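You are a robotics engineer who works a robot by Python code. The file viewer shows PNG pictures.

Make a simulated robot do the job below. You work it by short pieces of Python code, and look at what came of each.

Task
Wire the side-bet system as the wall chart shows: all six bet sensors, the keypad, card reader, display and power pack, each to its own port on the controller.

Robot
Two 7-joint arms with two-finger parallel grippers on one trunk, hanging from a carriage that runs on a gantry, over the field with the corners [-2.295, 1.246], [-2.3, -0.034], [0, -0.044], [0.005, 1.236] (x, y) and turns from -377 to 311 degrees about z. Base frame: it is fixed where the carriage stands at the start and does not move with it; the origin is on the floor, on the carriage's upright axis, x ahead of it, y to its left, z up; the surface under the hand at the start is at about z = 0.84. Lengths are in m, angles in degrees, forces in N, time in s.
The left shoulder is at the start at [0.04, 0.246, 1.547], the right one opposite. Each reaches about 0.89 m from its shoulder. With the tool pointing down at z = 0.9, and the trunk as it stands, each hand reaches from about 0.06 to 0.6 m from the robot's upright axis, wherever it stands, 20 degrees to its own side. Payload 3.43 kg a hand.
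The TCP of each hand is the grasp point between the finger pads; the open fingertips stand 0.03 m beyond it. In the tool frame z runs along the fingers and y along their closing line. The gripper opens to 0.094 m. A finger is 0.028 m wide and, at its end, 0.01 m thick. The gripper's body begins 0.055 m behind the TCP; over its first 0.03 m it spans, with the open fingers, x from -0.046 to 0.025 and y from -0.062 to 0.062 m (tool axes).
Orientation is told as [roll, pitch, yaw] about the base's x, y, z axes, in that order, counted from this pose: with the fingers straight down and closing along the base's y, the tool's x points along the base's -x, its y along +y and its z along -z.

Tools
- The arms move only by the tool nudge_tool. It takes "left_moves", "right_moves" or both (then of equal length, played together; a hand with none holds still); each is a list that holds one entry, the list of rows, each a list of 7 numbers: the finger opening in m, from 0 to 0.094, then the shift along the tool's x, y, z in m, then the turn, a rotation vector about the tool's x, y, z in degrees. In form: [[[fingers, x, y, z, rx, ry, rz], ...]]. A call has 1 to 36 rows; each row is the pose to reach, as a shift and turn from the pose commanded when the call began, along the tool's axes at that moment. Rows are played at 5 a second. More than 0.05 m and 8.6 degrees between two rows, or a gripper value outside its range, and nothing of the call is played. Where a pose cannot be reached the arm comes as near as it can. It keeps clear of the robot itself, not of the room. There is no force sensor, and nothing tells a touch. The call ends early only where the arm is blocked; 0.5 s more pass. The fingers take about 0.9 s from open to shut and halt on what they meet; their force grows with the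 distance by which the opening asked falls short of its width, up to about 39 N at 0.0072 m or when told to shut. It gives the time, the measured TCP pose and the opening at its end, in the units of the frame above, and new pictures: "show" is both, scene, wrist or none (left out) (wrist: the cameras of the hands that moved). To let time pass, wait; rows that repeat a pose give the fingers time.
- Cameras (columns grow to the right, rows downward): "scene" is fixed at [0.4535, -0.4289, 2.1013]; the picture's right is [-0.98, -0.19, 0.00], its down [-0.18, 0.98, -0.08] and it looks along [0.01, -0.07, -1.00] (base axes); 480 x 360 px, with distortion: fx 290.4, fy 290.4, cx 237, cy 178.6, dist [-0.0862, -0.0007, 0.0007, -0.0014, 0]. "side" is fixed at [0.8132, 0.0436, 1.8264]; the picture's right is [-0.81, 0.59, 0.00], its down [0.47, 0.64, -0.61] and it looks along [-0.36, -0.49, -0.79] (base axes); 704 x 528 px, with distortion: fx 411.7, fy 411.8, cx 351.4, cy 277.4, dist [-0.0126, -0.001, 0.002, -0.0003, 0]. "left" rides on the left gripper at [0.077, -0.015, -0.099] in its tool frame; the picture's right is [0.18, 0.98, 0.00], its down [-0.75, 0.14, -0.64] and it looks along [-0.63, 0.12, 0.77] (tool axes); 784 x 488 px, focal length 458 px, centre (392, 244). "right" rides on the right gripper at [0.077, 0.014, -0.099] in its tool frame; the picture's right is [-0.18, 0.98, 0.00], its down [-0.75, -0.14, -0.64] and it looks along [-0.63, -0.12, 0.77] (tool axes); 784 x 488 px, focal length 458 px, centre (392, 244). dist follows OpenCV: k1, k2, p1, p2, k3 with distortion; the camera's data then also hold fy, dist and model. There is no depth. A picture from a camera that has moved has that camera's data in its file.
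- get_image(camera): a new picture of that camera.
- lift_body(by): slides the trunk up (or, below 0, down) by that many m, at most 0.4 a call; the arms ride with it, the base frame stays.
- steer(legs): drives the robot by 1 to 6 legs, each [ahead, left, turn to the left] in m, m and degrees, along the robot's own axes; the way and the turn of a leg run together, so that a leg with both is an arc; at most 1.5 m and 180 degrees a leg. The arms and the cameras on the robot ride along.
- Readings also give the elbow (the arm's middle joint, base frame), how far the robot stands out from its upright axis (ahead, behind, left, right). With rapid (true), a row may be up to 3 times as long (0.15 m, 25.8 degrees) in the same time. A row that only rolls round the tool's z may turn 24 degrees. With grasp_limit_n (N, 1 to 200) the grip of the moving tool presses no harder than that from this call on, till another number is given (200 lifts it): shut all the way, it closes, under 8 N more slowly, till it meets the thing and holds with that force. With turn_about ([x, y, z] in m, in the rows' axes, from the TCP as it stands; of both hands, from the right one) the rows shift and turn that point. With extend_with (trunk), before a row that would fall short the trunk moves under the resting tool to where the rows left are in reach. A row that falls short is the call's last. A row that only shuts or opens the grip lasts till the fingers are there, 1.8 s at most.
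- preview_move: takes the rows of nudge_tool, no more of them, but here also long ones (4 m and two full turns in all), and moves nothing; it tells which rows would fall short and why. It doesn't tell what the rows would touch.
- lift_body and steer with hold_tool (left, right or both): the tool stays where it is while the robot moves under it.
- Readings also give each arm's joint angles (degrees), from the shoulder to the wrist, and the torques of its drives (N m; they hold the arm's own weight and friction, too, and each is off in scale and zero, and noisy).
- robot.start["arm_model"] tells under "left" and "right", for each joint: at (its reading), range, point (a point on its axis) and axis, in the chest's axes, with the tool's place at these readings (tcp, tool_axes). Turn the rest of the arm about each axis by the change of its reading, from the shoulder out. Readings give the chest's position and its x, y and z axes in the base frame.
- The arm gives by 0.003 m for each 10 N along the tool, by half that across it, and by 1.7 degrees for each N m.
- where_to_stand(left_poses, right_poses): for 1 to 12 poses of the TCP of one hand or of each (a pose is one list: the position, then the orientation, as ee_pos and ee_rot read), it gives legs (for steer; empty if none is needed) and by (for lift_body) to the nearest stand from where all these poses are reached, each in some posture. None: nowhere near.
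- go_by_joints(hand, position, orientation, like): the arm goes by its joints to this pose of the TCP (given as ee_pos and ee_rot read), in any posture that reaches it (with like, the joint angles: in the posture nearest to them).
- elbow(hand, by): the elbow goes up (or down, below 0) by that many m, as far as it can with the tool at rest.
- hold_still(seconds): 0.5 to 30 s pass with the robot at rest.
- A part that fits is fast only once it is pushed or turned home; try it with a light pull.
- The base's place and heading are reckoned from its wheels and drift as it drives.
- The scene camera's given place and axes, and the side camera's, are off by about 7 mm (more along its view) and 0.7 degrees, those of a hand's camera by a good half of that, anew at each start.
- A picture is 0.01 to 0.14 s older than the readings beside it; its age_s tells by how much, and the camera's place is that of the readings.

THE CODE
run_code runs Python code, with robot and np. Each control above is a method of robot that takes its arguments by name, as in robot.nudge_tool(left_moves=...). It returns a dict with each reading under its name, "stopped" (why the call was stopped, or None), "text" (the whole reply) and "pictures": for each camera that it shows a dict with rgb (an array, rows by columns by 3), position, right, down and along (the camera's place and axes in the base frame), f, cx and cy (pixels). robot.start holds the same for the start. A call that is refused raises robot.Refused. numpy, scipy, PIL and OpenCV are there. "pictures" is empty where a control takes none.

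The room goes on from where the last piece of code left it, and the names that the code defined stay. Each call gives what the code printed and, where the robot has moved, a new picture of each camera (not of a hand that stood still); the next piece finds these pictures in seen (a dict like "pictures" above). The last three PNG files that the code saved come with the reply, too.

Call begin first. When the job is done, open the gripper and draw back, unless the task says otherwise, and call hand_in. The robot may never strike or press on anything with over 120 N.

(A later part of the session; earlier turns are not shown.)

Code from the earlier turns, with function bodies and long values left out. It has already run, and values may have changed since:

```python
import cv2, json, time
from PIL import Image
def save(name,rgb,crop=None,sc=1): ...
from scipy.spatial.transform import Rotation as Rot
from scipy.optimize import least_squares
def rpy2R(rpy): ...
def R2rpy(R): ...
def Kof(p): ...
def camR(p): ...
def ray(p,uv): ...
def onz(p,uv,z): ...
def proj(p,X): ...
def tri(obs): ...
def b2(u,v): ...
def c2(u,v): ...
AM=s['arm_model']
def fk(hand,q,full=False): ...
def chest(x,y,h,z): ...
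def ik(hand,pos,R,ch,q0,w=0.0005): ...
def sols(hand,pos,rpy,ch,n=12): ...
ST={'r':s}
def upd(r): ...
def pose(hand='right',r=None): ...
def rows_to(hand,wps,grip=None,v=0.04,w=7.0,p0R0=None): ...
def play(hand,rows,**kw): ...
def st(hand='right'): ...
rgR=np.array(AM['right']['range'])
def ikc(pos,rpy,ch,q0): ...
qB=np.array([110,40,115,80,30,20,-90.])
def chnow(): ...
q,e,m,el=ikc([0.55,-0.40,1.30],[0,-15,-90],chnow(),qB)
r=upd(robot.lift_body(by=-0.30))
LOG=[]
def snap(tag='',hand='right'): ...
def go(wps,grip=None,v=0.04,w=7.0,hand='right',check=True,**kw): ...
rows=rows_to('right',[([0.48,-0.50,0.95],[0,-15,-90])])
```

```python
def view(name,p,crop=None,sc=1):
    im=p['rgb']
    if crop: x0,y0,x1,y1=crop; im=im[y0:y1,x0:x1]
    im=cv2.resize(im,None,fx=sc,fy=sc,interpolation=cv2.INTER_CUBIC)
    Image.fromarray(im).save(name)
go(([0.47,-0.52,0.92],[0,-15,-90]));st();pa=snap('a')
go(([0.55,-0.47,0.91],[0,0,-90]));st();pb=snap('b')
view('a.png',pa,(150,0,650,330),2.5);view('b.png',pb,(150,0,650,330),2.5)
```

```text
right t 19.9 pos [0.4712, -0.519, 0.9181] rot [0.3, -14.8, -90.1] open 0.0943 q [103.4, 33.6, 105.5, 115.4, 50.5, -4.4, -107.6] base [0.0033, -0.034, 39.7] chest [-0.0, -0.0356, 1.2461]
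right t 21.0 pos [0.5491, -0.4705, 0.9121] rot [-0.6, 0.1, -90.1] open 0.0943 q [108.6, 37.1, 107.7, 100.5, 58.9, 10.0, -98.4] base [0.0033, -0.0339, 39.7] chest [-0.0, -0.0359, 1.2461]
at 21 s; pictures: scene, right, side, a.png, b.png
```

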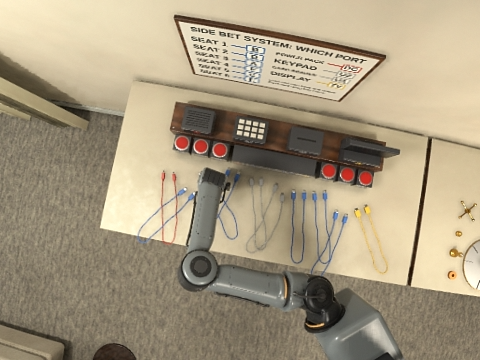

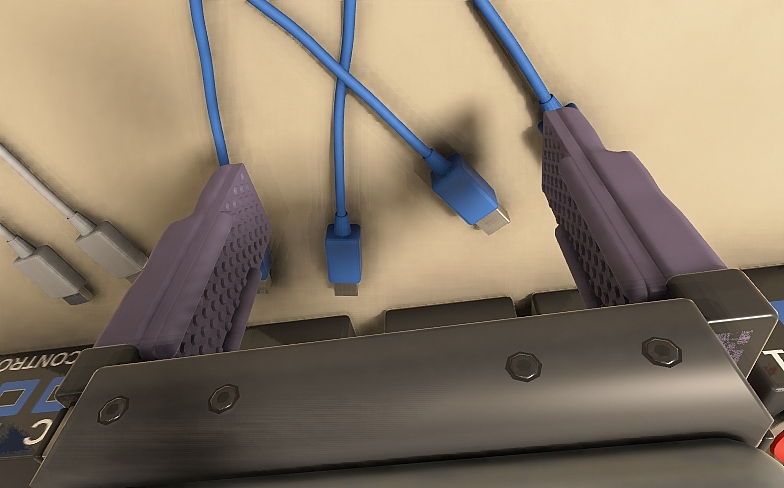

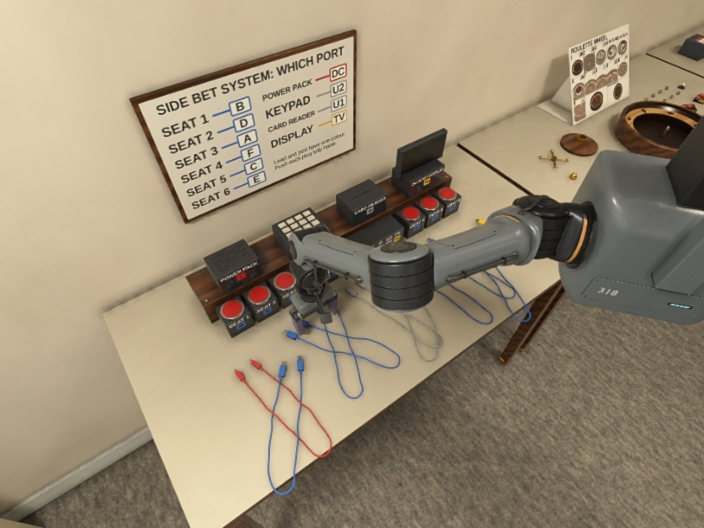

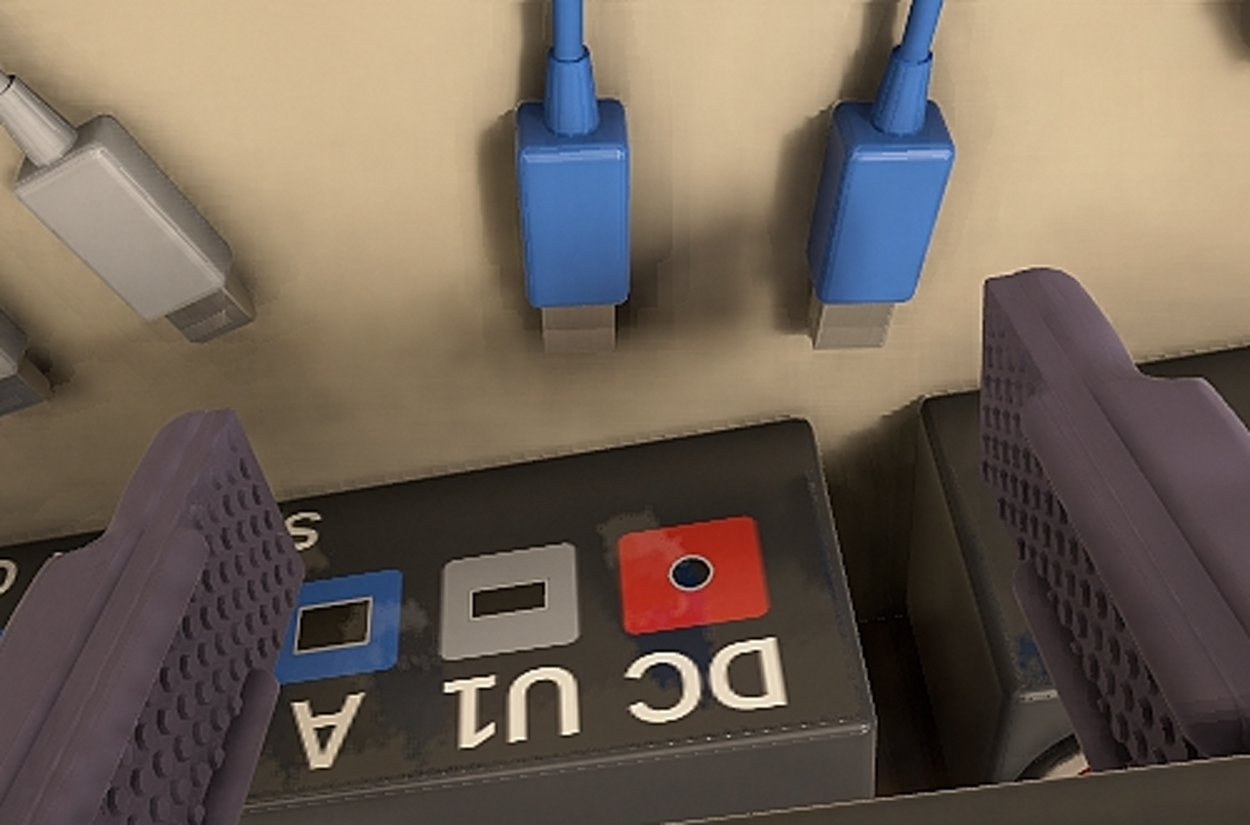

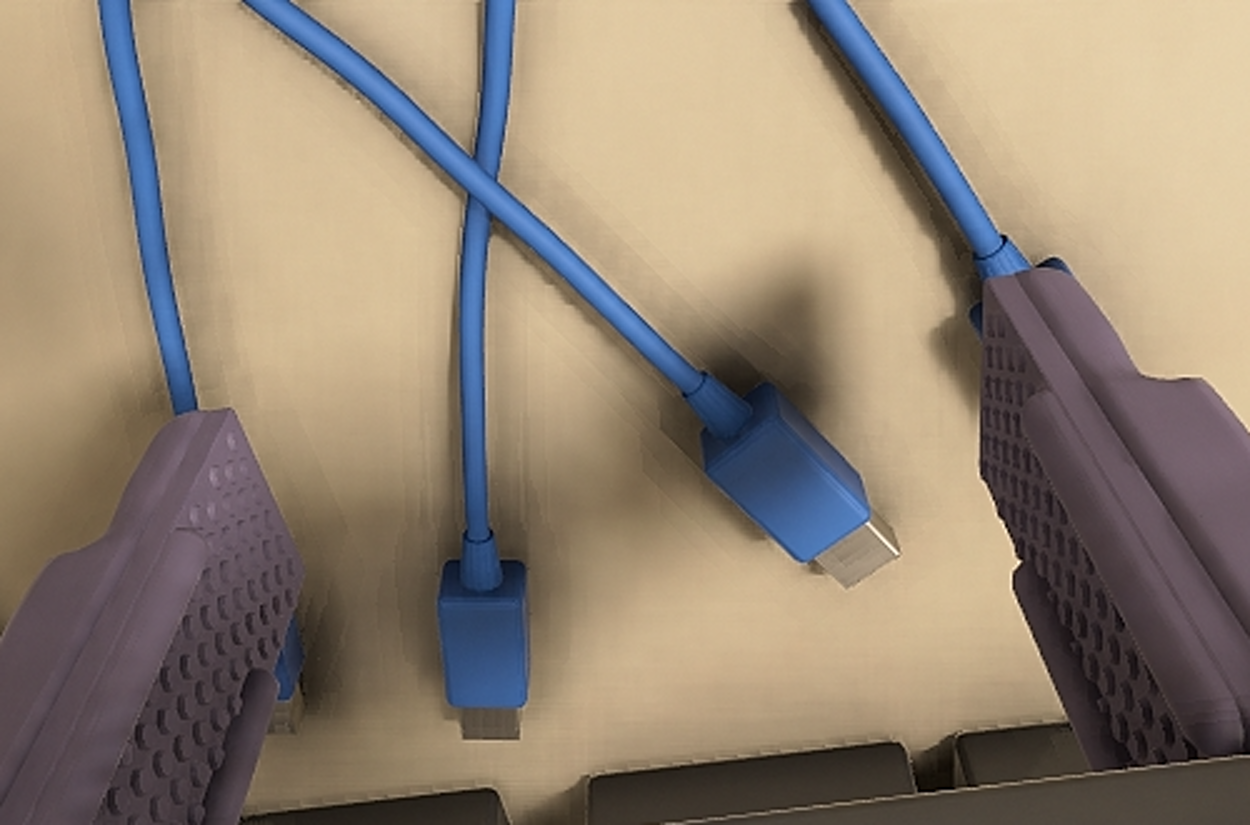

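```python
CAL=[]
def lookpose(T,rpy,d,uv=(392,170)):
    # TCP pose so that world point T is seen at pixel uv at distance d
    R=rpy2R(rpy);p=LOG[-1];Rc=p['R'].T@camR(p);tc=p['R'].T@(p['position']-p['tcp'])
    v=np.array([(uv[0]-392)/458.4,(uv[1]-244)/458.4,1]);v/=np.linalg.norm(v)
    return np.array(T)-R@(tc+Rc@v*d)
p=LOG[-1];print(p['R'].T@camR(p),p['R'].T@(p['position']-p['tcp']))
T=[0.45,-0.585,0.87]
plan=[]
for rpy,d in [([0,-15,-90],0.24),([0,-30,-90],0.22),([0,-30,-115],0.24),([0,-10,-120],0.26),([15,-15,-90],0.25),([0,0,-90],0.28),([0,-10,-60],0.26),([0,-30,-65],0.24),([-15,-20,-90],0.24),([0,-40,-90],0.25),([0,-20,-90],0.33),([0,-20,-80],0.20)]:
    pos=lookpose(T,rpy,d);print(rpy,pos,ikc(pos,rpy,chnow(),qB)[1:3]);plan.append((pos,rpy))
```

```text
[[-0.1827 -0.7541 -0.631 ]
 [ 0.9832 -0.1399 -0.1176]
 [ 0.0005 -0.6418  0.7669]] [ 0.0764  0.0139 -0.0974]
[0, -15, -90] [ 0.4586 -0.5141  0.9637] (np.float64(1.4183249238736056e-06), np.float64(23.198622784161103))
[0, -30, -90] [ 0.4567 -0.5096  0.9323] (np.float64(1.8769043580965075e-06), np.float64(19.7011928888261))
[0, -30, -115] [ 0.497  -0.5046  0.9421] (np.float64(6.633153054276388e-07), np.float64(32.30059137454292))
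[0, -10, -120] [ 0.4967 -0.5249  0.9847] (np.float64(3.193001728877937e-07), np.float64(35.05702966713862))
[15, -15, -90] [ 0.4288 -0.5074  0.9692] (np.float64(4.021973446316935e-06), np.float64(12.618952863902337))
[0, 0, -90] [ 0.4623 -0.5206  1.0132] (np.float64(9.045536655299292e-07), np.float64(28.19799704335705))
[0, -10, -60] [ 0.4214 -0.5145  0.9847] (np.float64(3.6065769097924297e-06), np.float64(15.751711331320877))
[0, -30, -65] [ 0.4186 -0.4973  0.9421] (np.float64(5.445911952321817e-06), np.float64(8.284064257389929))
[-15, -20, -90] [ 0.4864 -0.5082  0.9516] (np.float64(5.118448440892281e-07), np.float64(34.12929763416487))
[0, -40, -90] [ 0.4595 -0.4718  0.9283] (np.float64(3.3404851092782394e-06), np.float64(15.409047588534008))
[0, -20, -90] [ 0.467  -0.4372  1.0143] (np.float64(3.895129420706533e-06), np.float64(11.275507416650498))
[0, -20, -80] [ 0.4464 -0.5367  0.9317] (np.float64(1.5012589998524238e-06), np.float64(23.359799938210088))
at 21 s; pictures: none, as the robot has not moved
```

```python
go(([0.48,-0.49,0.98],[0,-15,-90]))
for pos,rpy in plan:
    go((pos,rpy));upd(robot.hold_still(seconds=0.5));p=snap('cal');CAL.append(p)
    print(p['tcp']-pos,np.array(R2rpy(p['R']))-rpy,p['R'].T@(p['position']-p['tcp']),Rot.from_matrix(p['R'].T@camR(p)@(CAL[0]['R'].T@camR(CAL[0])).T).as_rotvec(degrees=True))
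def sheet(name,ims,cols=3,sc=0.5):
    ims=[cv2.resize(i,None,fx=sc,fy=sc,interpolation=cv2.INTER_AREA if sc<1 else cv2.INTER_CUBIC) for i in ims]
    while len(ims)%cols: ims.append(np.zeros_like(ims[0]))
    Image.fromarray(np.vstack([np.hstack(ims[i:i+cols]) for i in range(0,len(ims),cols)])).save(name)
sheet('a.png',[p['rgb'] for p in CAL],3,0.6)
```

```text
[ 0.0007 -0.0002  0.0001] [-0.2  0.3  0.1] [ 0.078   0.0147 -0.1005] [ 0. -0.  0.]
[ 0.0004 -0.     -0.0008] [ 0.  -0.2  0.1] [ 0.0784  0.0152 -0.0991] [-0.0985 -0.0169  0.3202]
[ 0.0019 -0.0004  0.0007] [ 0.2 -0.1 -0.3] [ 0.0776  0.0157 -0.1003] [0.1228 0.0717 0.1073]
[-0.0002 -0.0008 -0.0011] [-0.3  0.1  0. ] [ 0.0773  0.014  -0.0997] [0.072  0.068  0.1008]
[ 0.0006  0.     -0.0013] [ 0.4  0.1 -0.3] [ 0.0778  0.0133 -0.1001] [0.1166 0.0427 0.0737]
[-0.0022  0.0007  0.0006] [-0.2 -0.2  0.2] [ 0.0784  0.0141 -0.0993] [-0.0855 -0.0049  0.1646]
[ 0.0014 -0.0004 -0.0001] [-0.1 -0.2 -0.1] [ 0.0776  0.014  -0.1004] [0.1057 0.0606 0.1906]
[0.0006 0.0003 0.0002] [ 0.3  0.5 -0.1] [ 0.0786  0.0142 -0.0995] [ 0.0275 -0.0959  0.3091]
[0.0003 0.0003 0.0011] [-0.1 -0.2  0.2] [ 0.0784  0.0128 -0.099 ] [ 0.0878 -0.0403  0.0525]
[-0.0014 -0.0004 -0.0026] [ 0.1 -0.3 -0.2] [ 0.0754  0.0154 -0.0996] [0.1285 0.1224 0.1309]
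[ 0.0017 -0.0003  0.0006] [-0.1  0.3  0.2] [ 0.078   0.0153 -0.0995] [0.0562 0.0762 0.0639]
[ 0.0014  0.004  -0.0021] [ 0.  -0.3  0. ] [ 0.0767  0.0154 -0.1003] [0.1554 0.1253 0.1749]
at 43 s; pictures: scene, right, side, a.png
```

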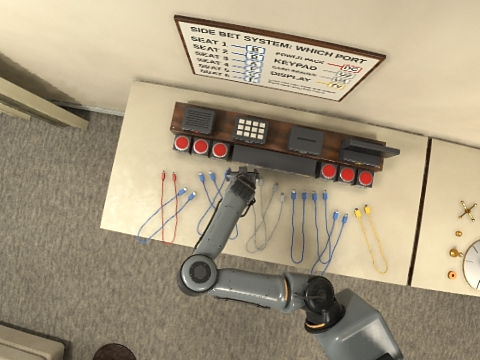

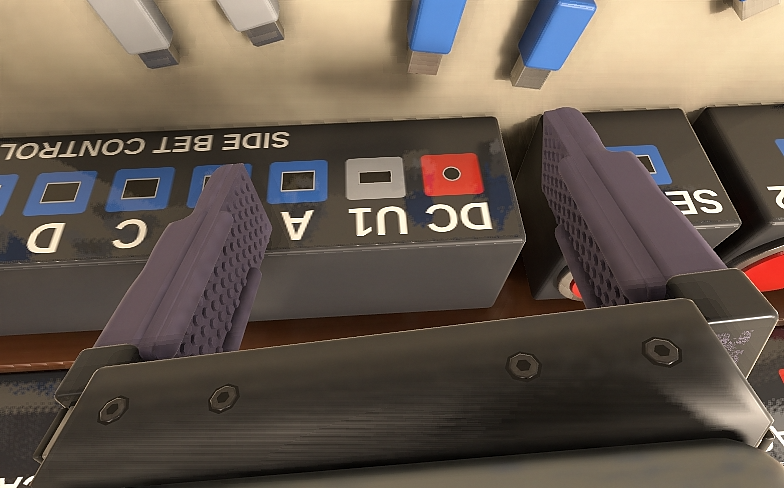

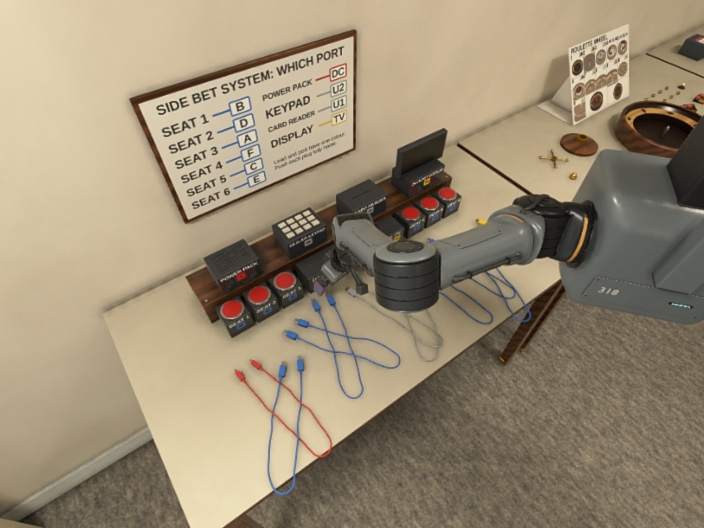

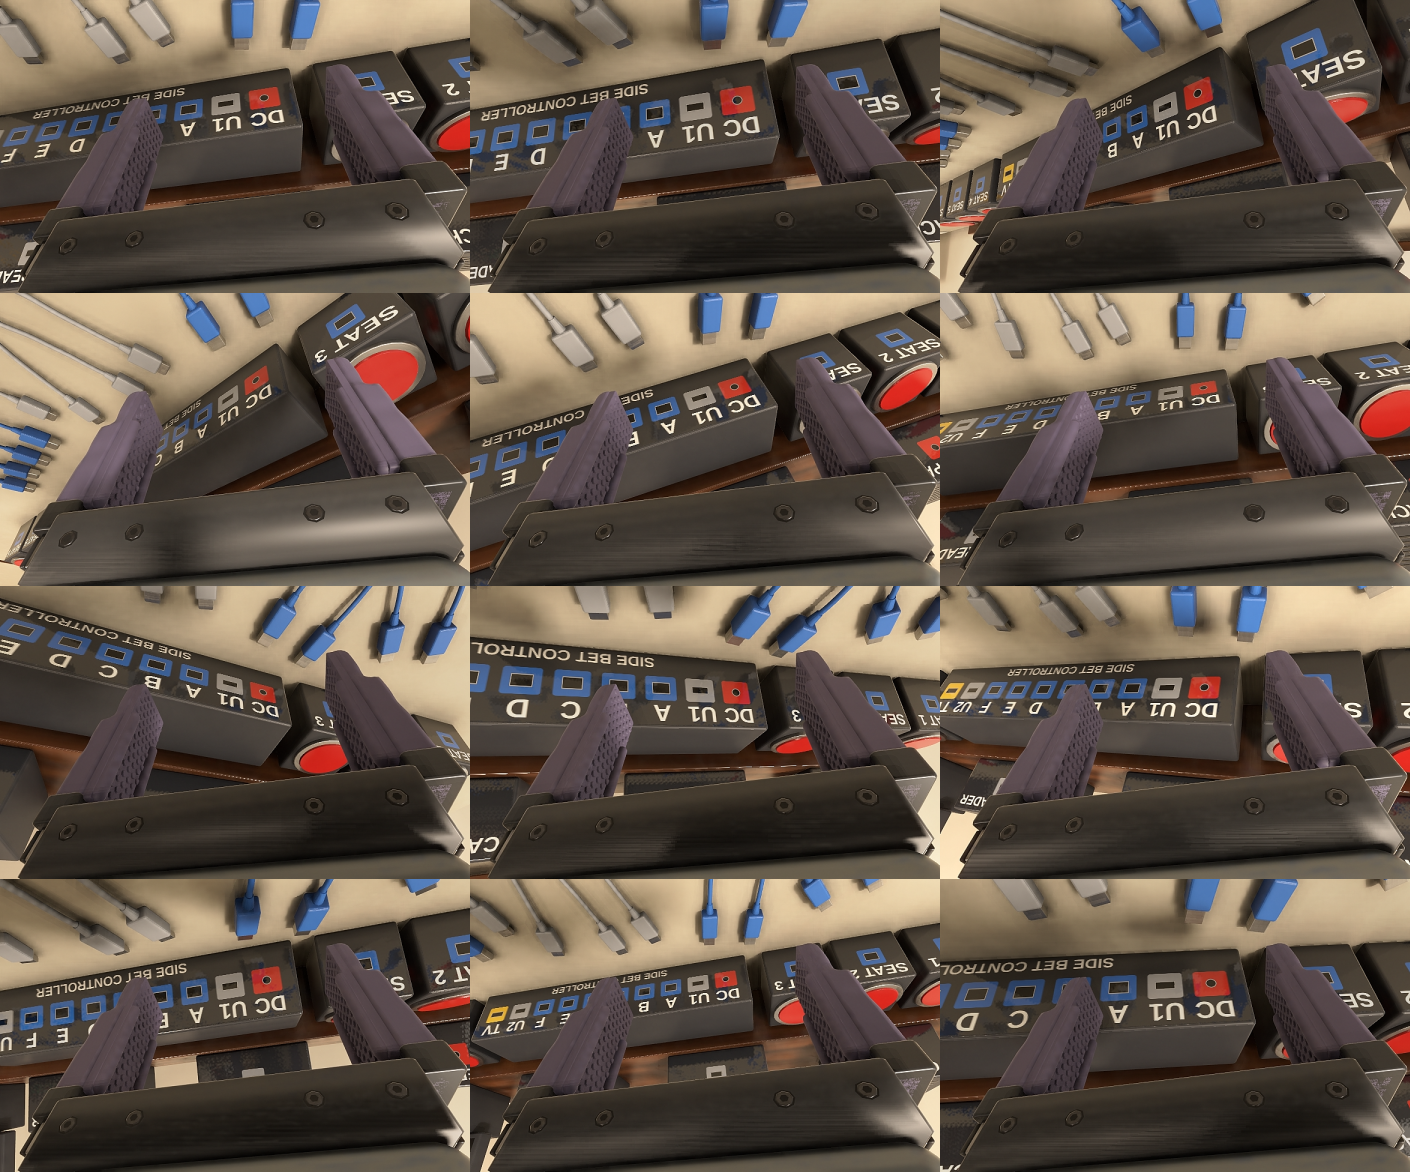

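```python
def d6(i,u,v): return ((u-470.4*(i%3))/0.6,(v-293*(i//3))/0.6)
obs=[(CAL[0],d6(0,264,98)),(CAL[1],d6(1,737,100)),(CAL[2],d6(2,1197,93)),(CAL[3],d6(3,256,379)),(CAL[4],d6(4,733,386)),(CAL[5],d6(5,1202,388)),(CAL[6],d6(6,262,692)),(CAL[7],d6(7,736,692)),(CAL[8],d6(8,1204,687)),(CAL[9],d6(9,266,979)),(CAL[10],d6(10,726,978)),(CAL[11],(451,173))]
print(tri(obs))
MASK=np.ones((488,784),np.uint8)
cv2.fillPoly(MASK,[np.array([(0,488),(25,488),(50,385),(75,345),(100,340),(165,215),(215,158),(250,158),(277,225),(250,343),(570,305),(536,185),(537,105),(580,100),(612,142),(640,148),(732,264),(770,280),(784,310),(784,488)])],0)
def rect(p,O,U,V,size,res,mask=None):
    # orthographic picture of plane O+u*U+v*V (u right, v down), centre at O
    w,h=size;uu,vv=np.meshgrid((np.arange(w)-(w-1)/2)*res,(np.arange(h)-(h-1)/2)*res)
    X=np.array(O)+uu[...,None]*np.array(U)+vv[...,None]*np.array(V)
    c=(X-p['position'])@camR(p);mx=(p['f']*c[...,0]/c[...,2]+p['cx']).astype(np.float32);my=(p['f']*c[...,1]/c[...,2]+p['cy']).astype(np.float32)
    im=cv2.remap(p['rgb'],mx,my,cv2.INTER_CUBIC)
    if mask is not None: return im,cv2.remap(mask,mx,my,cv2.INTER_NEAREST)
    return im
X=tri(obs)[0];y0=X[1]
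sheet('a.png',[rect(p,[0.42,y0,0.872],[-1,0,0],[0,0,-1],(1400,300),0.00025) for p in CAL],2,0.55)
```

```text
(array([ 0.4762, -0.5801,  0.874 ]), [array([-0.7, -2.1]), array([-0.2, -0.5]), array([-1.8, -1.2]), array([-1.2,  0.5]), array([3. , 0.7]), array([2.7, 1.1]), array([ 1.4, -0.1]), array([-0.8,  0.5]), array([ 2.7, -0.4]), array([-1.2, -0.5]), array([-1.9,  1.1]), array([-2.5,  1.4])])
at 43 s; pictures: a.png
```

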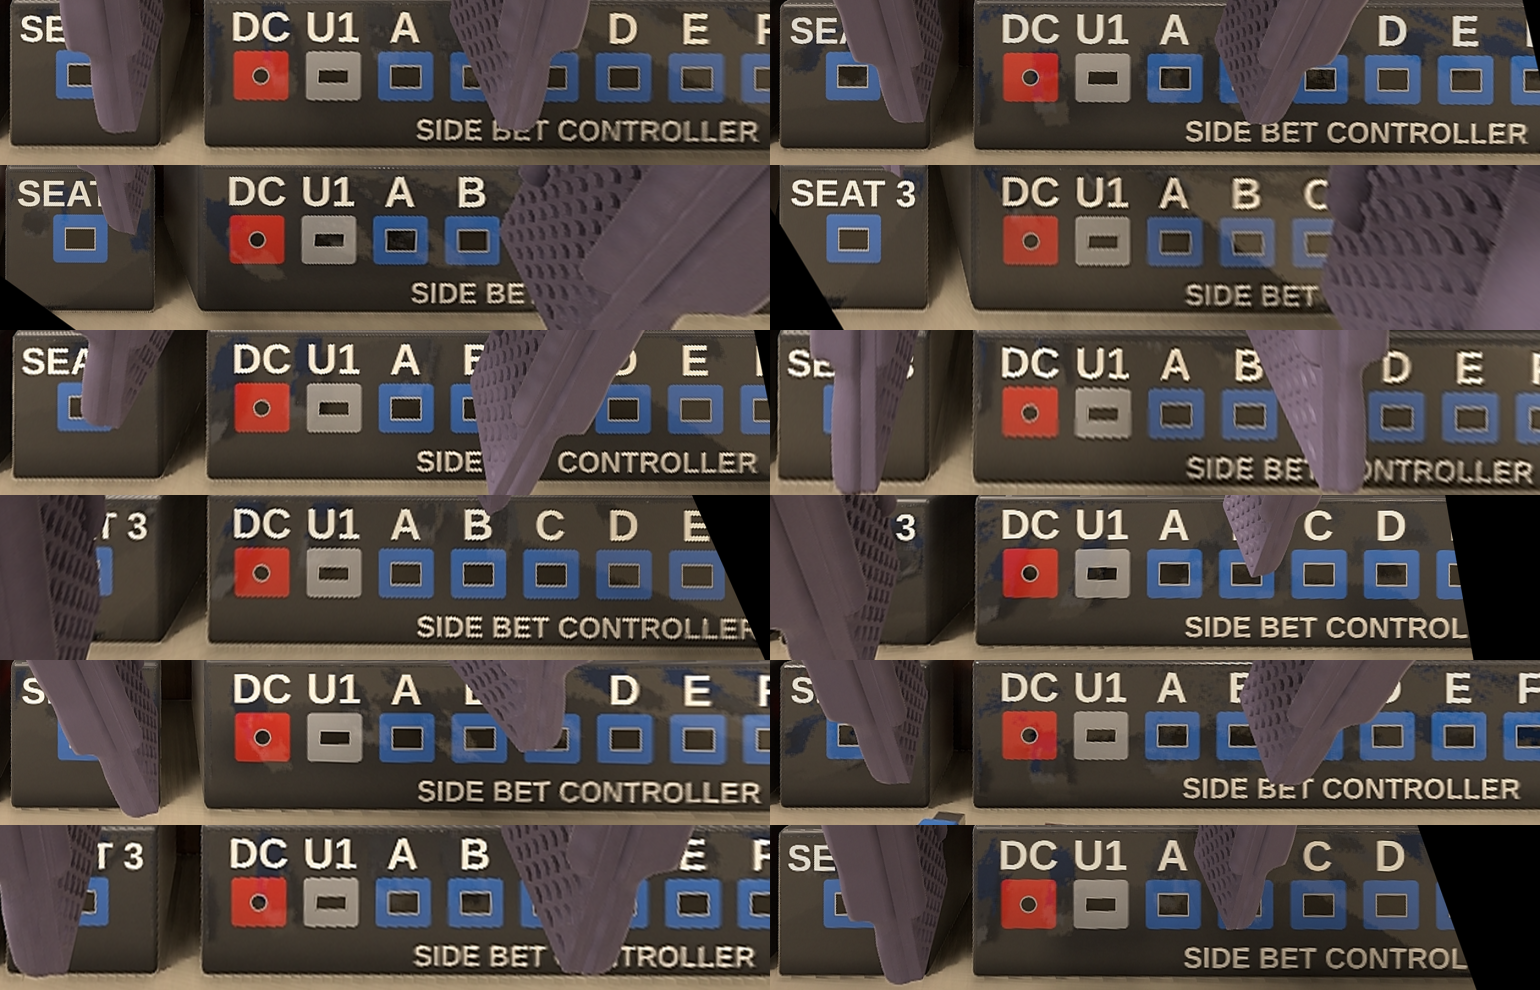

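```python
RES=0.00025;W,H=1400,300;O=np.array([0.42,y0,0.872]);U=np.array([-1.,0,0]);V=np.array([0,0,-1.])
def feat(im):
    g=im.astype(np.float32).max(2)
    return cv2.GaussianBlur(g,(0,0),1.5)
RI=[rect(p,O,U,V,(W,H),RES,MASK) for p in CAL]
cent=[(474+132*i,138) for i in range(7)]+[(474+132*i,52) for i in range(7)]+[(790+75*i,238) for i in range(8)]+[(146,136),(100,52),(190,52)]
def subpix(m):
    _,mx,_,(x,y)=cv2.minMaxLoc(m)
    if x==0 or y==0 or x==m.shape[1]-1 or y==m.shape[0]-1: return None
    dx=0.5*(m[y,x-1]-m[y,x+1])/(m[y,x-1]-2*m[y,x]+m[y,x+1]);dy=0.5*(m[y-1,x]-m[y+1,x])/(m[y-1,x]-2*m[y,x]+m[y+1,x])
    return x+dx,y+dy,mx
tracks=[]
for (cx,cy) in cent:
    hw,hh,S=(54,48,16) if cy>100 and cy<200 else (42,30,16)
    ok=[i for i,(im,m) in enumerate(RI) if m[cy-hh-4:cy+hh+4,cx-hw-6:cx+hw+6].min()>0]
    if len(ok)<3: continue
    ref=sorted(ok,key=lambda i:[1,11,7,9,0,8,4,6,2,10,5,3].index(i))[0]
    tpl=feat(RI[ref][0])[cy-hh:cy+hh+1,cx-hw:cx+hw+1];tr=[]
    for i in ok:
        F=feat(RI[i][0])[max(cy-hh-S,0):cy+hh+1+S,cx-hw-S:cx+hw+1+S]
        z=subpix(cv2.matchTemplate(F,tpl,cv2.TM_CCOEFF_NORMED))
        if z is None or z[2]<0.8: continue
        u=cx-S+z[0];v=max(cy-hh-S,0)+hh+z[1]
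        Xw=O+(u-(W-1)/2)*RES*U+(v-(H-1)/2)*RES*V
        tr.append((i,proj(CAL[i],Xw)[0]))
    if len(tr)>=3: tracks.append((O+(cx-(W-1)/2)*RES*U+(cy-(H-1)/2)*RES*V,tr))
print(len(tracks),[len(t[1]) for t in tracks])
def ba(src,sp=0.0006,sr=0.1,fitf=False):
    n=len(CAL);m=len(tracks)
    if src=='cam': base=[(p['position'],camR(p)) for p in CAL]
    else:
        Rc=CAL[0]['R'].T@camR(CAL[0]);tc=np.array([0.077,0.014,-0.099]);base=[(p['tcp']+p['R']@tc,p['R']@Rc) for p in CAL]
    I=np.array([i for t in tracks for i,_ in t[1]]);J=np.array([j for j,t in enumerate(tracks) for _ in t[1]]);UV=np.array([uv for t in tracks for _,uv in t[1]])
    bp=np.array([b[0] for b in base]);bR=np.array([b[1] for b in base])
    def f(x):
        he=x[:6];d=x[7:7+6*n].reshape(n,6);Xs=x[7+6*n:].reshape(m,3)
        R=bR@Rot.from_rotvec(he[3:]).as_matrix()@Rot.from_rotvec(d[:,3:]).as_matrix();t=bp+bR@he[:3]+d[:,:3]
        c=np.einsum('kji,kj->ki',R[I],Xs[J]-t[I]);uv=458.4*(1+x[6])*c[:,:2]/c[:,2:]+[392,244]
        return np.r_[((uv-UV)/0.2).ravel(),(d[:,:3]/sp).ravel(),(d[:,3:]/np.radians(sr)).ravel(),he[:3]/0.004,he[3:]/0.008,x[6]/(0.02 if fitf else 1e-5)]
    x0=np.r_[np.zeros(7+6*n),np.array([t[0] for t in tracks]).ravel()]
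    r=least_squares(f,x0,loss='soft_l1',f_scale=2,x_scale=0.001);x=r.x;d=x[7:7+6*n].reshape(n,6)
    cov=np.linalg.inv(r.jac.T@r.jac)
    print(src,'cost',r.cost,'rms px',np.std(r.fun[:2*len(I)])*0.2,'he mm',x[:3]*1e3,'deg',np.degrees(x[3:6]),'f',x[6],'sd',np.sqrt(np.diag(cov))[:7]*1e3,'res',d[:,:3].std(0)*1e3,np.degrees(d[:,3:].std(0)))
    return x
xa=ba('cam');xb=ba('tcp');xc=ba('cam',fitf=True)
print(xa[7+72:].reshape(-1,3))
```

```text
18 [12, 12, 11, 5, 6, 12, 12, 11, 5, 6, 12, 7, 4, 5, 7, 8, 8, 6]
cam cost 16.733457778320012 rms px 0.03517505655411349 he mm [-1.3707  1.6622 -1.4413] deg [-0.1721  0.0739  0.017 ] f -8.577168457279111e-09 sd [1.0242 1.068  1.7181 2.0622 2.7275 2.6279 0.01  ] res [0.4788 0.4518 0.3676] [0.023  0.0432 0.0565]
tcp cost 17.243046649997282 rms px 0.037618169677445204 he mm [-0.9154  0.2159 -2.6479] deg [-0.2425 -0.0372 -0.0117] f 1.1194573983933807e-09 sd [1.0169 1.0098 1.8038 2.0755 2.6928 2.6196 0.01  ] res [0.4742 0.2822 0.5303] [0.0326 0.0366 0.0478]
cam cost 16.661101903064292 rms px 0.03486886448007541 he mm [-1.3772  1.6837 -1.4407] deg [-0.1783  0.0867  0.0178] f -0.0016846175527272162 sd [1.0245 1.0699 1.7185 2.0807 2.7908 2.6259 4.4212] res [0.4777 0.4537 0.3674] [0.0233 0.0425 0.0566]
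[[ 0.4752 -0.5806  0.8771]
 [ 0.4422 -0.5803  0.8773]
 [ 0.4092 -0.5801  0.8775]
 [ 0.3109 -0.5795  0.8782]
 [ 0.2783 -0.5793  0.8784]
 [ 0.4753 -0.5807  0.8986]
 [ 0.4422 -0.5805  0.8988]
 [ 0.4092 -0.5803  0.8989]
 [ 0.3107 -0.5798  0.8994]
 [ 0.278  -0.5796  0.8996]
 [ 0.3962 -0.5802  0.8526]
 [ 0.3772 -0.5801  0.8529]
 [ 0.3582 -0.58    0.8533]
 [ 0.3402 -0.5799  0.853 ]
 [ 0.3216 -0.5798  0.8531]
 [ 0.303  -0.5797  0.8532]
 [ 0.2845 -0.5796  0.8534]
 [ 0.266  -0.5795  0.8535]]
at 43 s; pictures: none, as the robot has not moved
```

```python
tcs=np.mean([p['R'].T@(p['position']-p['tcp']) for p in CAL],0)
Rcs=Rot.from_matrix([p['R'].T@camR(p) for p in CAL]).mean().as_matrix()
TC=tcs+Rcs@xa[:3];RC=Rcs@Rot.from_rotvec(xa[3:6]).as_matrix();print(tcs,TC,RC)
def refine(p):
    # fused tool pose and calibrated camera pose
    q=dict(p);R1=camR(p)@Rcs.T;R=Rot.from_matrix([R1,p['R']]).mean().as_matrix()
    t=0.5*(p['tcp']+p['position']-R@tcs)
    return setpose(q,t,R)
def setpose(p,t,R):
    q=dict(p);q['tcp']=np.array(t);q['R']=R;Rw=R@RC
    q['position']=t+R@TC;q['right'],q['down'],q['along']=Rw.T;return q
def intool(p): return setpose(p,np.zeros(3),np.eye(3))
def onplane(p,uv,n,d):
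    o,v=ray(p,uv);n=np.array(n,float);return o+v*(d-o@n)/(v@n)
pt=intool(pa)
for uv,y in [((242.5,163.5),-1),((271.5,231),-1),((543.5,111.5),1),((542,188),1)]: print(onplane(pt,uv,[0,1,0],y*0.04715))
A,B=refine(pa),refine(pb)
sheet('a.png',[pa['rgb'][0:160,330:550],pb['rgb'][170:330,250:470]],1,5)
a=rect(intool(pa),[0,-0.04715,0.0],[1,0,0],[0,0,1],(400,500),0.0002);b=rect(intool(pa),[0,0.04715,0.0],[1,0,0],[0,0,1],(400,500),0.0002)
for im in(a,b):
    for k in range(0,500,50): cv2.line(im,(0,k),(400,k),(255,255,0),1);cv2.line(im,(k,0),(k,500),(255,255,0),1)
sheet('b.png',[a,b],2,1.5)
```

```text
[ 0.0777  0.0145 -0.0998] [ 0.0776  0.0131 -0.102 ] [[-0.1837 -0.7518 -0.6333]
 [ 0.983  -0.1412 -0.1175]
 [-0.0011 -0.6441  0.7649]]
[ 0.0132 -0.0471  0.0261]
[-0.0138 -0.0471  0.025 ]
[0.0122 0.0471 0.0284]
[-0.0149  0.0471  0.0277]
at 43 s; pictures: a.png, b.png
```

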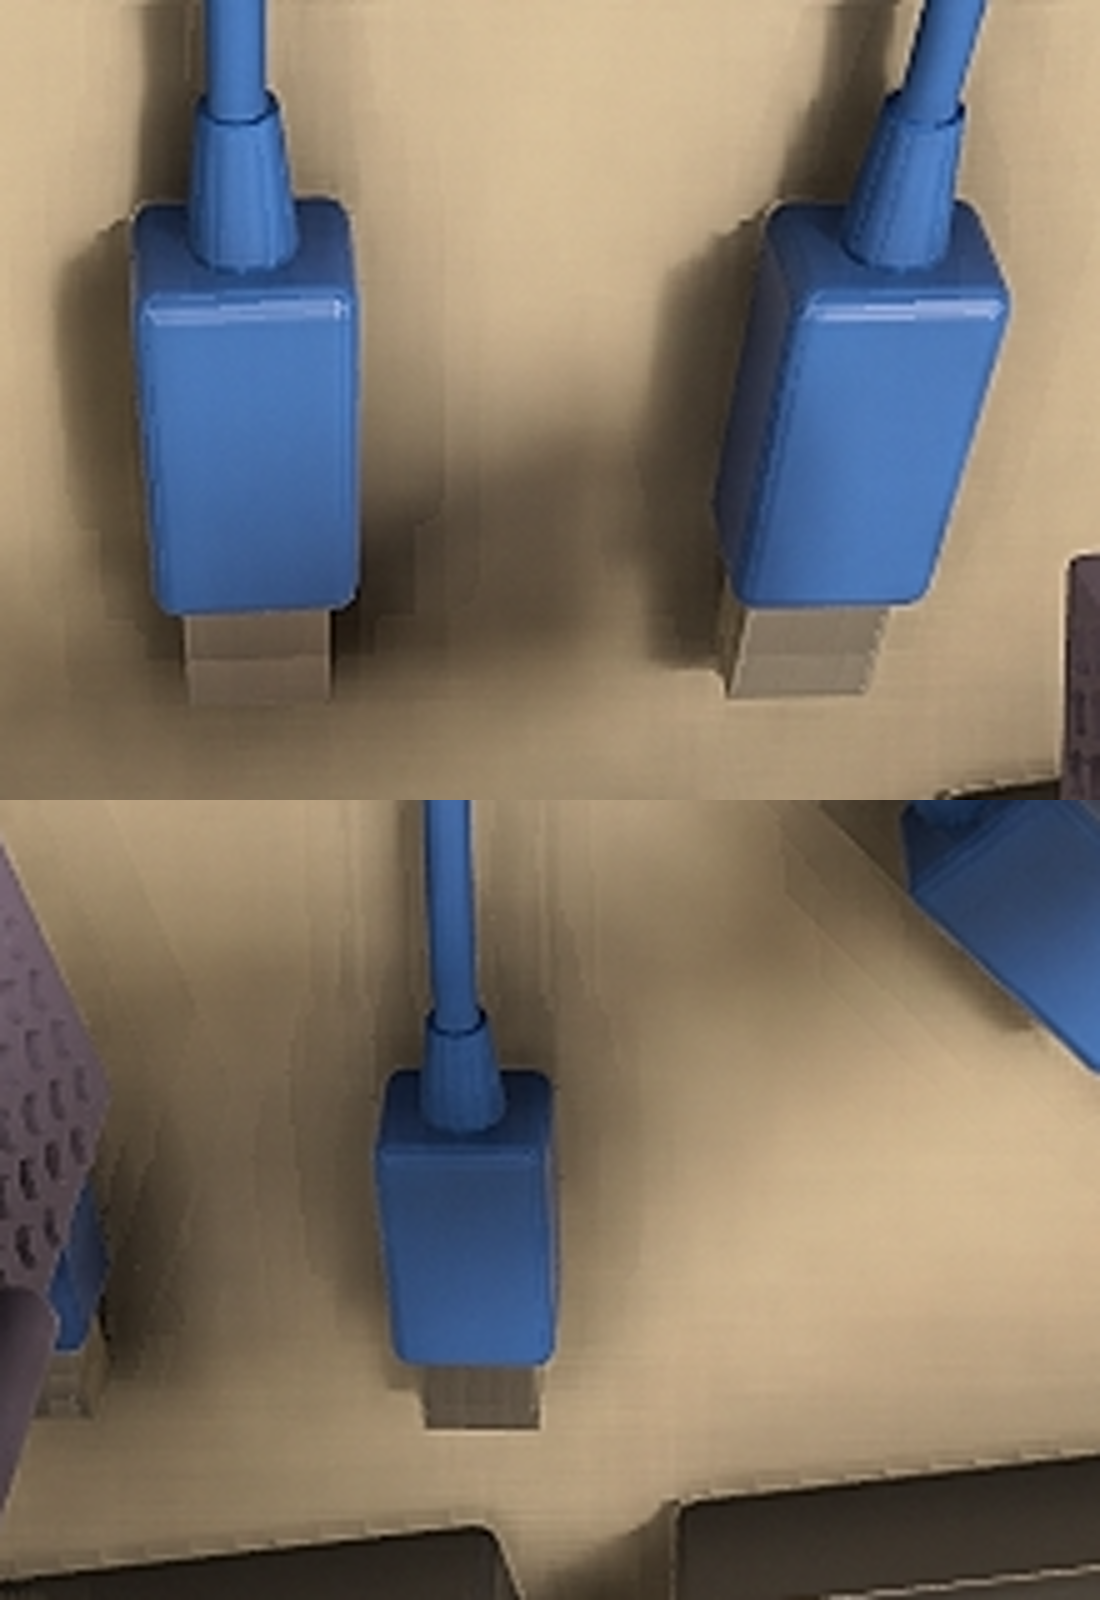

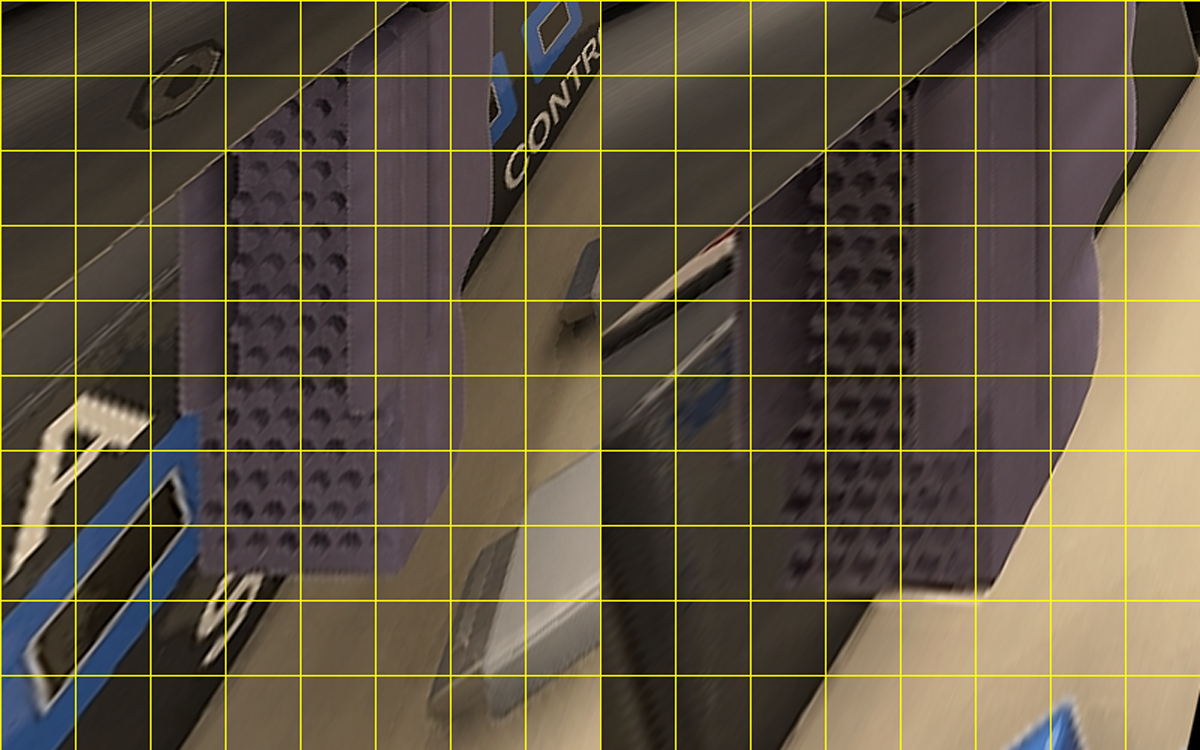

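```python
from scipy.spatial import ConvexHull
from scipy.ndimage import map_coordinates
def pj(p,X):
    c=(np.atleast_2d(X)-p['position'])@camR(p);return p['f']*c[:,:2]/c[:,2:]+[p['cx'],p['cy']],c[:,2]
SG=np.array([[a,b,c] for a in(0,1) for b in(-1,1) for c in(-1,1)],float)
# plug frame: x to the tip, y sideways, z up; origin = centre of the body's front face. D=(L,W,H,r,l,w,h)
def corners(D):
    L,Wd,Hh,r,l,w,h=D
    body=np.c_[np.where(SG[:,0]>0,-r,-L+r),SG[:,1]*(Wd/2-r),SG[:,2]*(Hh/2-r)]
    tip=np.c_[SG[:,0]*l,SG[:,1]*w/2,SG[:,2]*h/2]
    return np.r_[body,tip]
def hull_edges(uv):
    h=ConvexHull(uv).vertices;return [(h[i],h[(i+1)%len(h)]) for i in range(len(h))]
def inpoly(uv,pts,margin):
    eq=ConvexHull(uv).equations;return (pts@eq[:,:2].T+eq[:,2]).max(1)<margin
def chan(p,col):
    key='ch_'+col
    if key not in p:
        im=p['rgb'].astype(np.float32);r,g,b=im[...,0],im[...,1],im[...,2]
        p[key]={'blue':b-r,'red':r-g,'yellow':g-b,'grey':255*b/(r+8)*0.8,'lum':im.mean(2)}[col]
    return p[key]
def measure(p,t,R,D,col,S=3.0,mask=None,usetip=True):
    X=t+corners(D)@R.T;uv,z=pj(p,X);out=[];rp=D[3]*p['f']/z[:8].mean()
    boot=pj(p,t+np.array([[a,b*w,c*w] for a,w in((-D[0],0.0048),(-D[0]-0.015,0.004)) for b in(-1,1) for c in(-1,1)])@R.T)[0]
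    ss=np.arange(-S-1,S+1.01,0.25)
    for part,off in(('body',0),('tip',8)):
        if part=='tip' and not usetip: continue
        for i,j in hull_edges(uv[off:off+8]):
            i+=off;j+=off;a,b=uv[i],uv[j];ln=np.linalg.norm(b-a)
            if ln<5: continue
            d=(b-a)/ln;n=np.array([d[1],-d[0]]);fr=np.arange(1.5,ln-1.4,1.5)/ln
            pts=a+fr[:,None]*(b-a)
            if part=='body':
                pts=pts+n*rp;keep=~inpoly(boot,pts,1.5)
                if col=='grey': keep&=~inpoly(uv[8:],pts,1.0)
            else: keep=~inpoly(uv[:8],pts,rp+2.5)
            keep&=(pts[:,0]>S+2)&(pts[:,0]<781-S)&(pts[:,1]>S+2)&(pts[:,1]<485-S)
            if mask is not None: keep&=mask[np.clip(pts[:,1].astype(int),0,487),np.clip(pts[:,0].astype(int),0,783)]>0
            for q in pts[keep]:
                G=q+ss[:,None,None]*n+np.array([-1,0,1])[None,:,None]*d
                pr=map_coordinates(chan(p,col if part=='body' else 'lum'),[G[...,1],G[...,0]],order=1).mean(1)
                g=pr[:-8]-pr[8:]
                if part=='tip': g=np.abs(g)
                g=np.convolve(g,[0.25,0.5,0.25],'same')
                k=int(np.argmax(g*(1-0.3*(ss[4:-4]/S)**2)))
                if k<2 or k>len(g)-3 or g[k]<(12 if part=='body' and col!='grey' else 7): continue
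                lo,hi=max(k-4,0),min(k+5,len(g));wg=np.clip(g[lo:hi]-0.7*g[k],0,None)
                out.append((i,j,*(q+n*(wg@ss[4:-4][lo:hi])/wg.sum()),part=='body'))
    return np.array(out).reshape(-1,5)
def eres(p,t,R,D,M):
    uv,z=pj(p,t+corners(D)@R.T);i=M[:,0].astype(int);j=M[:,1].astype(int)
    d=uv[j]-uv[i];d/=np.linalg.norm(d,axis=1)[:,None];n=np.c_[d[:,1],-d[:,0]]
    return ((M[:,2:4]-uv[i])*n).sum(1)-M[:,4]*D[3]*p['f']*2/(z[i]+z[j])
def overlay(p,t,R,D,M=None,half=(55,55),sc=6,extra=None):
    uv,z=pj(p,t+corners(D)@R.T);c=uv.mean(0).astype(int);x0,y0=c[0]-half[0],c[1]-half[1]
    A=np.array([[sc,0,-x0*sc],[0,sc,-y0*sc]],float);im=cv2.warpAffine(p['rgb'],A,(2*half[0]*sc,2*half[1]*sc),flags=cv2.INTER_CUBIC)
    T=lambda q:tuple(int(round(v*16)) for v in (np.array(q)-[x0,y0])*sc)
    for off in(0,8):
        for i,j in hull_edges(uv[off:off+8]):
            a,b=uv[i+off],uv[j+off];d=(b-a)/np.linalg.norm(b-a);n=np.array([d[1],-d[0]])*(D[3]*p['f']/z[:8].mean() if off==0 else 0)
            cv2.line(im,T(a+n),T(b+n),(0,255,0),1,cv2.LINE_AA,4)
    if M is not None:
        for m in M: cv2.circle(im,T(m[2:4]),24,(255,0,255),-1,cv2.LINE_AA,4)
    for poly in (extra or []):
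        q=pj(p,poly)[0]
        for k in range(len(q)): cv2.line(im,T(q[k]),T(q[(k+1)%len(q)]),(255,255,0),1,cv2.LINE_AA,4)
    return im
def Rz(a): return Rot.from_euler('z',a,degrees=True).as_matrix()
print(tri([(A,(330+728/5,697/5)),(B,(250+425/5,170+(1429-800)/5))]),tri([(A,(330+868/5,693/5)),(B,(250+540/5,170+(1429-800)/5))]))
print(tri([(A,(330+828/5,605/5)),(B,(250+474/5,170+(1366-800)/5))]),tri([(A,(330+908/5,305/5)),(B,(250+463/5,170+(1152-800)/5))]),tri([(A,(330+872/5,200/5)),(B,(250+468/5,170+(1070-800)/5))]))
```

```text
(array([ 0.5024, -0.5534,  0.8537]), [array([0.1, 0.4]), array([-0.1, -0.3])]) (array([ 0.5138, -0.5552,  0.854 ]), [array([0. , 0.2]), array([-0. , -0.2])])
(array([ 0.5102, -0.5435,  0.8559]), [array([0.1, 0.4]), array([-0.1, -0.3])]) (array([ 0.5157, -0.5183,  0.8551]), [array([-0.1, -0.3]), array([0.1, 0.2])]) (array([ 0.5153, -0.5172,  0.8441]), [array([0.1, 0.3]), array([-0.1, -0.2])])
at 43 s; pictures: none, as the robot has not moved
```

```python
# cameras refined by the bundle adjustment
def bacam(i):
    p=dict(CAL[i]);d=xa[7+6*i:13+6*i];Rw=camR(p)@Rot.from_rotvec(xa[3:6]).as_matrix()@Rot.from_rotvec(d[3:]).as_matrix()
    t=p['position']+camR(p)@xa[:3]+d[:3];R=Rw@RC.T;return setpose(p,t-R@TC,R)
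CB=[bacam(i) for i in range(12)]
def fitmulti(views,t,yaw,D,col,free=(0,1,2,4,5,6),mask=MASK,its=(4,3,2,2),sv=0.0004):
    D=np.array(D,float);n=len(views);x=np.r_[t,yaw/1000,D[list(free)],np.zeros(3*n)];nf=len(free);D0=D.copy()
    def un(x):
        Dn=D0.copy();Dn[list(free)]=x[4:4+nf];return x[:3],Rz(x[3]*1000),Dn,x[4+nf:].reshape(n,3)
    for S in its:
        t,R,Dn,dv=un(x);Ms=[measure(p,t+dv[i],R,Dn,col,S,mask) for i,p in enumerate(views)]
        def f(x):
            t,R,Dn,dv=un(x)
            return np.concatenate([eres(p,t+dv[i],R,Dn,Ms[i])/0.3 for i,p in enumerate(views) if len(Ms[i])]+[dv.ravel()/sv*3,(Dn-D0)/0.002])
        r=least_squares(f,x,loss='cauchy',x_scale=0.001);x=r.x
    t,R,Dn,dv=un(x);print('t',t,'yaw',round(x[3]*1000,2),'D',Dn*1e3,'n',[len(m) for m in Ms],'mad',np.median(np.abs(r.fun))*0.3)
    return t,x[3]*1000,Dn,dv,Ms
DB=np.array([0.028,0.017,0.013,0.0015,0.011,0.012,0.008])
vs=[A,B]+CB
t,yaw,D,dv,Ms=fitmulti(vs,[0.5100,-0.5440,0.8500],-101,DB,'blue')
sheet('a.png',[overlay(p,t+dv[i],Rz(yaw),D,Ms[i],sc=4) for i,p in enumerate(vs) if len(Ms[i])>30][:9],3,1)
```

```text
t [ 0.5094 -0.5458  0.8489] yaw -101.52 D [27.5336 15.5358 13.5363  1.5    11.3154 11.6454  7.4781] n [153, 106, 123, 131, 101, 89, 117, 96, 101, 116, 136, 117, 83, 149] mad 0.09239373698685416
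at 43 s; pictures: a.png
```

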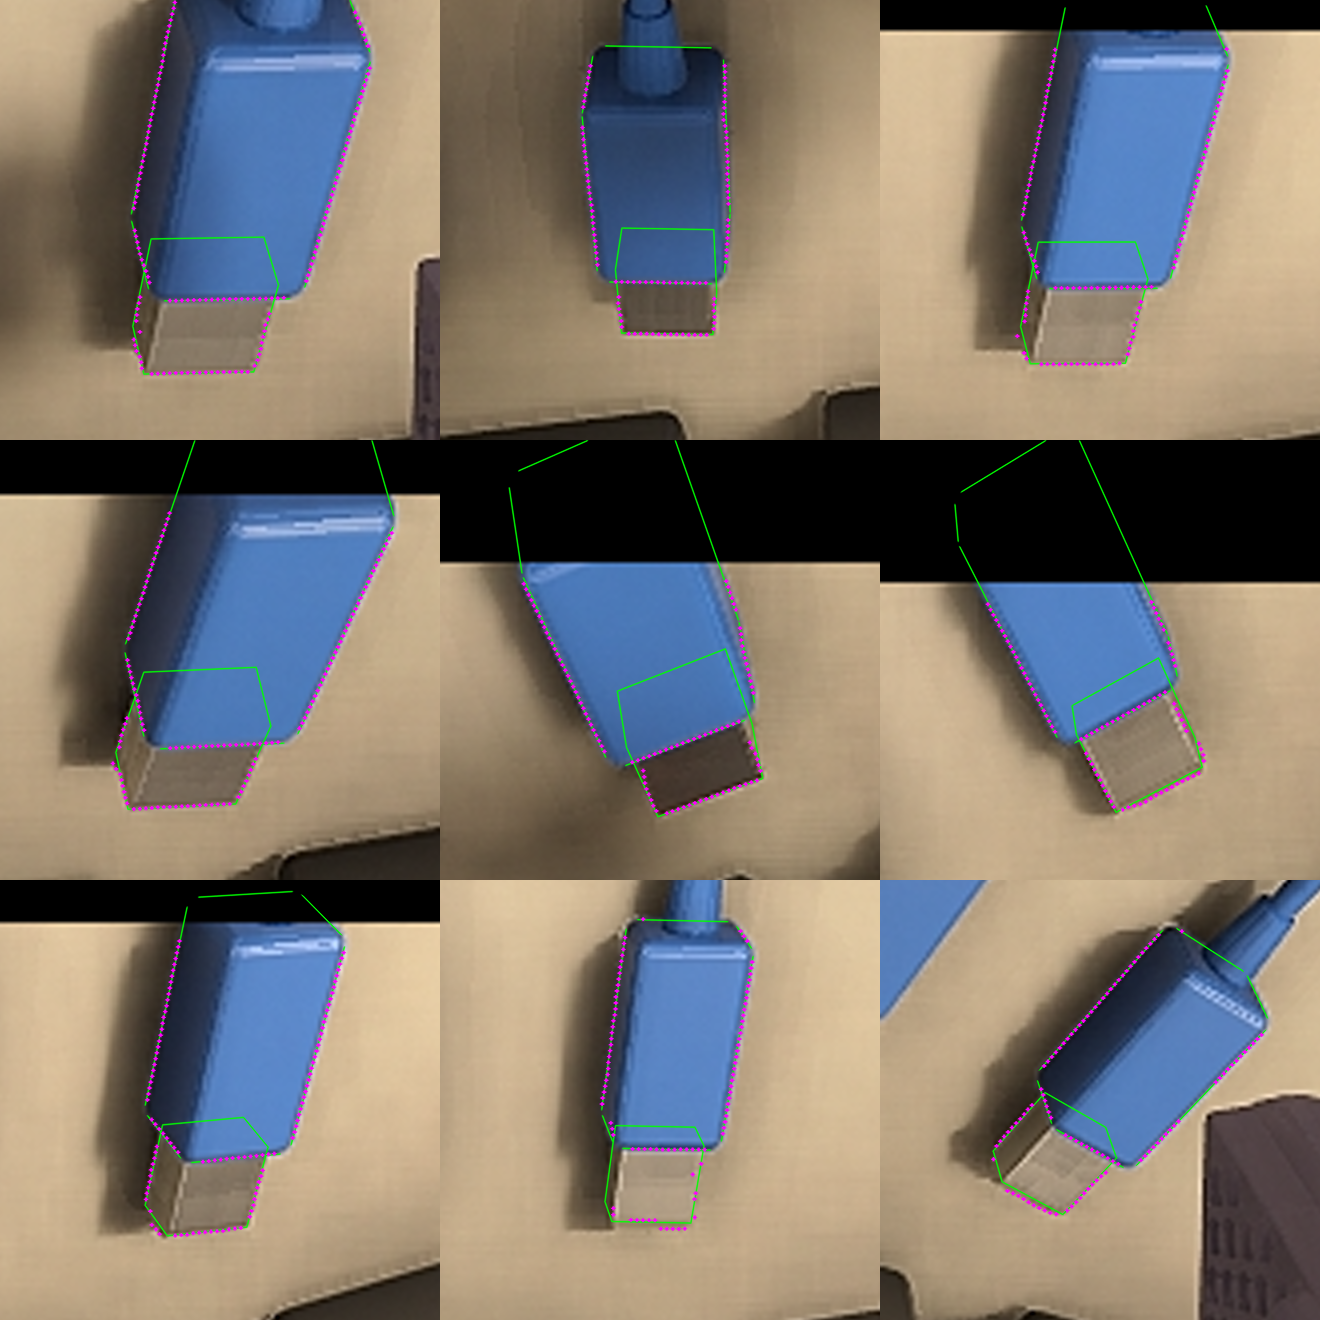

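```python
DB=D.copy();ZT=0.842
SV=[]
for pos,rpy in [([0.45,-0.42,1.08],[0,0,-90]),([0.72,-0.36,1.08],[0,10,-90]),([0.72,-0.28,1.08],[0,10,-90]),([0.56,-0.30,1.08],[0,10,-90]),([0.56,-0.40,1.08],[0,10,-90]),([0.38,-0.42,1.08],[0,10,-100])]:
    print(pos,ikc(pos,rpy,chnow(),qB)[:3])
    try: go((pos,rpy))
    except Exception as e: print(e);continue
    SV.append(refine(snap('sv')))
sheet('a.png',[p['rgb'][::-1,::-1] for p in SV],2,1)
```

```text
[0.45, -0.42, 1.08] (array([ 132.8169,   16.029 ,   82.6763,  130.4158,   56.6853,   25.9328, -117.6011]), np.float64(3.262896744677375e-06), np.float64(13.584210947864023))
[0.72, -0.36, 1.08] (array([137.4696,  34.3793, 114.2306,  76.0889,  56.7152,  46.486 , -73.4191]), np.float64(7.773489194804329e-07), np.float64(27.284790468759233))
[0.72, -0.28, 1.08] (array([134.0043,  24.7066, 117.8488,  82.6029,  57.6612,  41.4927, -67.5322]), np.float64(6.954631726629448e-07), np.float64(26.338838888263552))
[0.56, -0.3, 1.08] (array([137.8597,  10.026 , 102.7732, 119.3024,  57.9656,  30.7989, -90.638 ]), np.float64(1.5415662644109929e-06), np.float64(24.697596452462633))
[0.56, -0.4, 1.08] (array([140.5788,  23.6215,  94.9882, 109.3774,  58.1961,  35.1925, -98.2772]), np.float64(6.870094085755017e-07), np.float64(25.803882348874787))
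[0.38, -0.42, 1.08] (array([ 140.6052,   23.5598,   71.3093,  135.7521,   60.2069,   31.1993, -122.495 ]), np.float64(4.647456040900177e-06), np.float64(8.24793998700963))
at 51 s; pictures: scene, right, side, a.png
```

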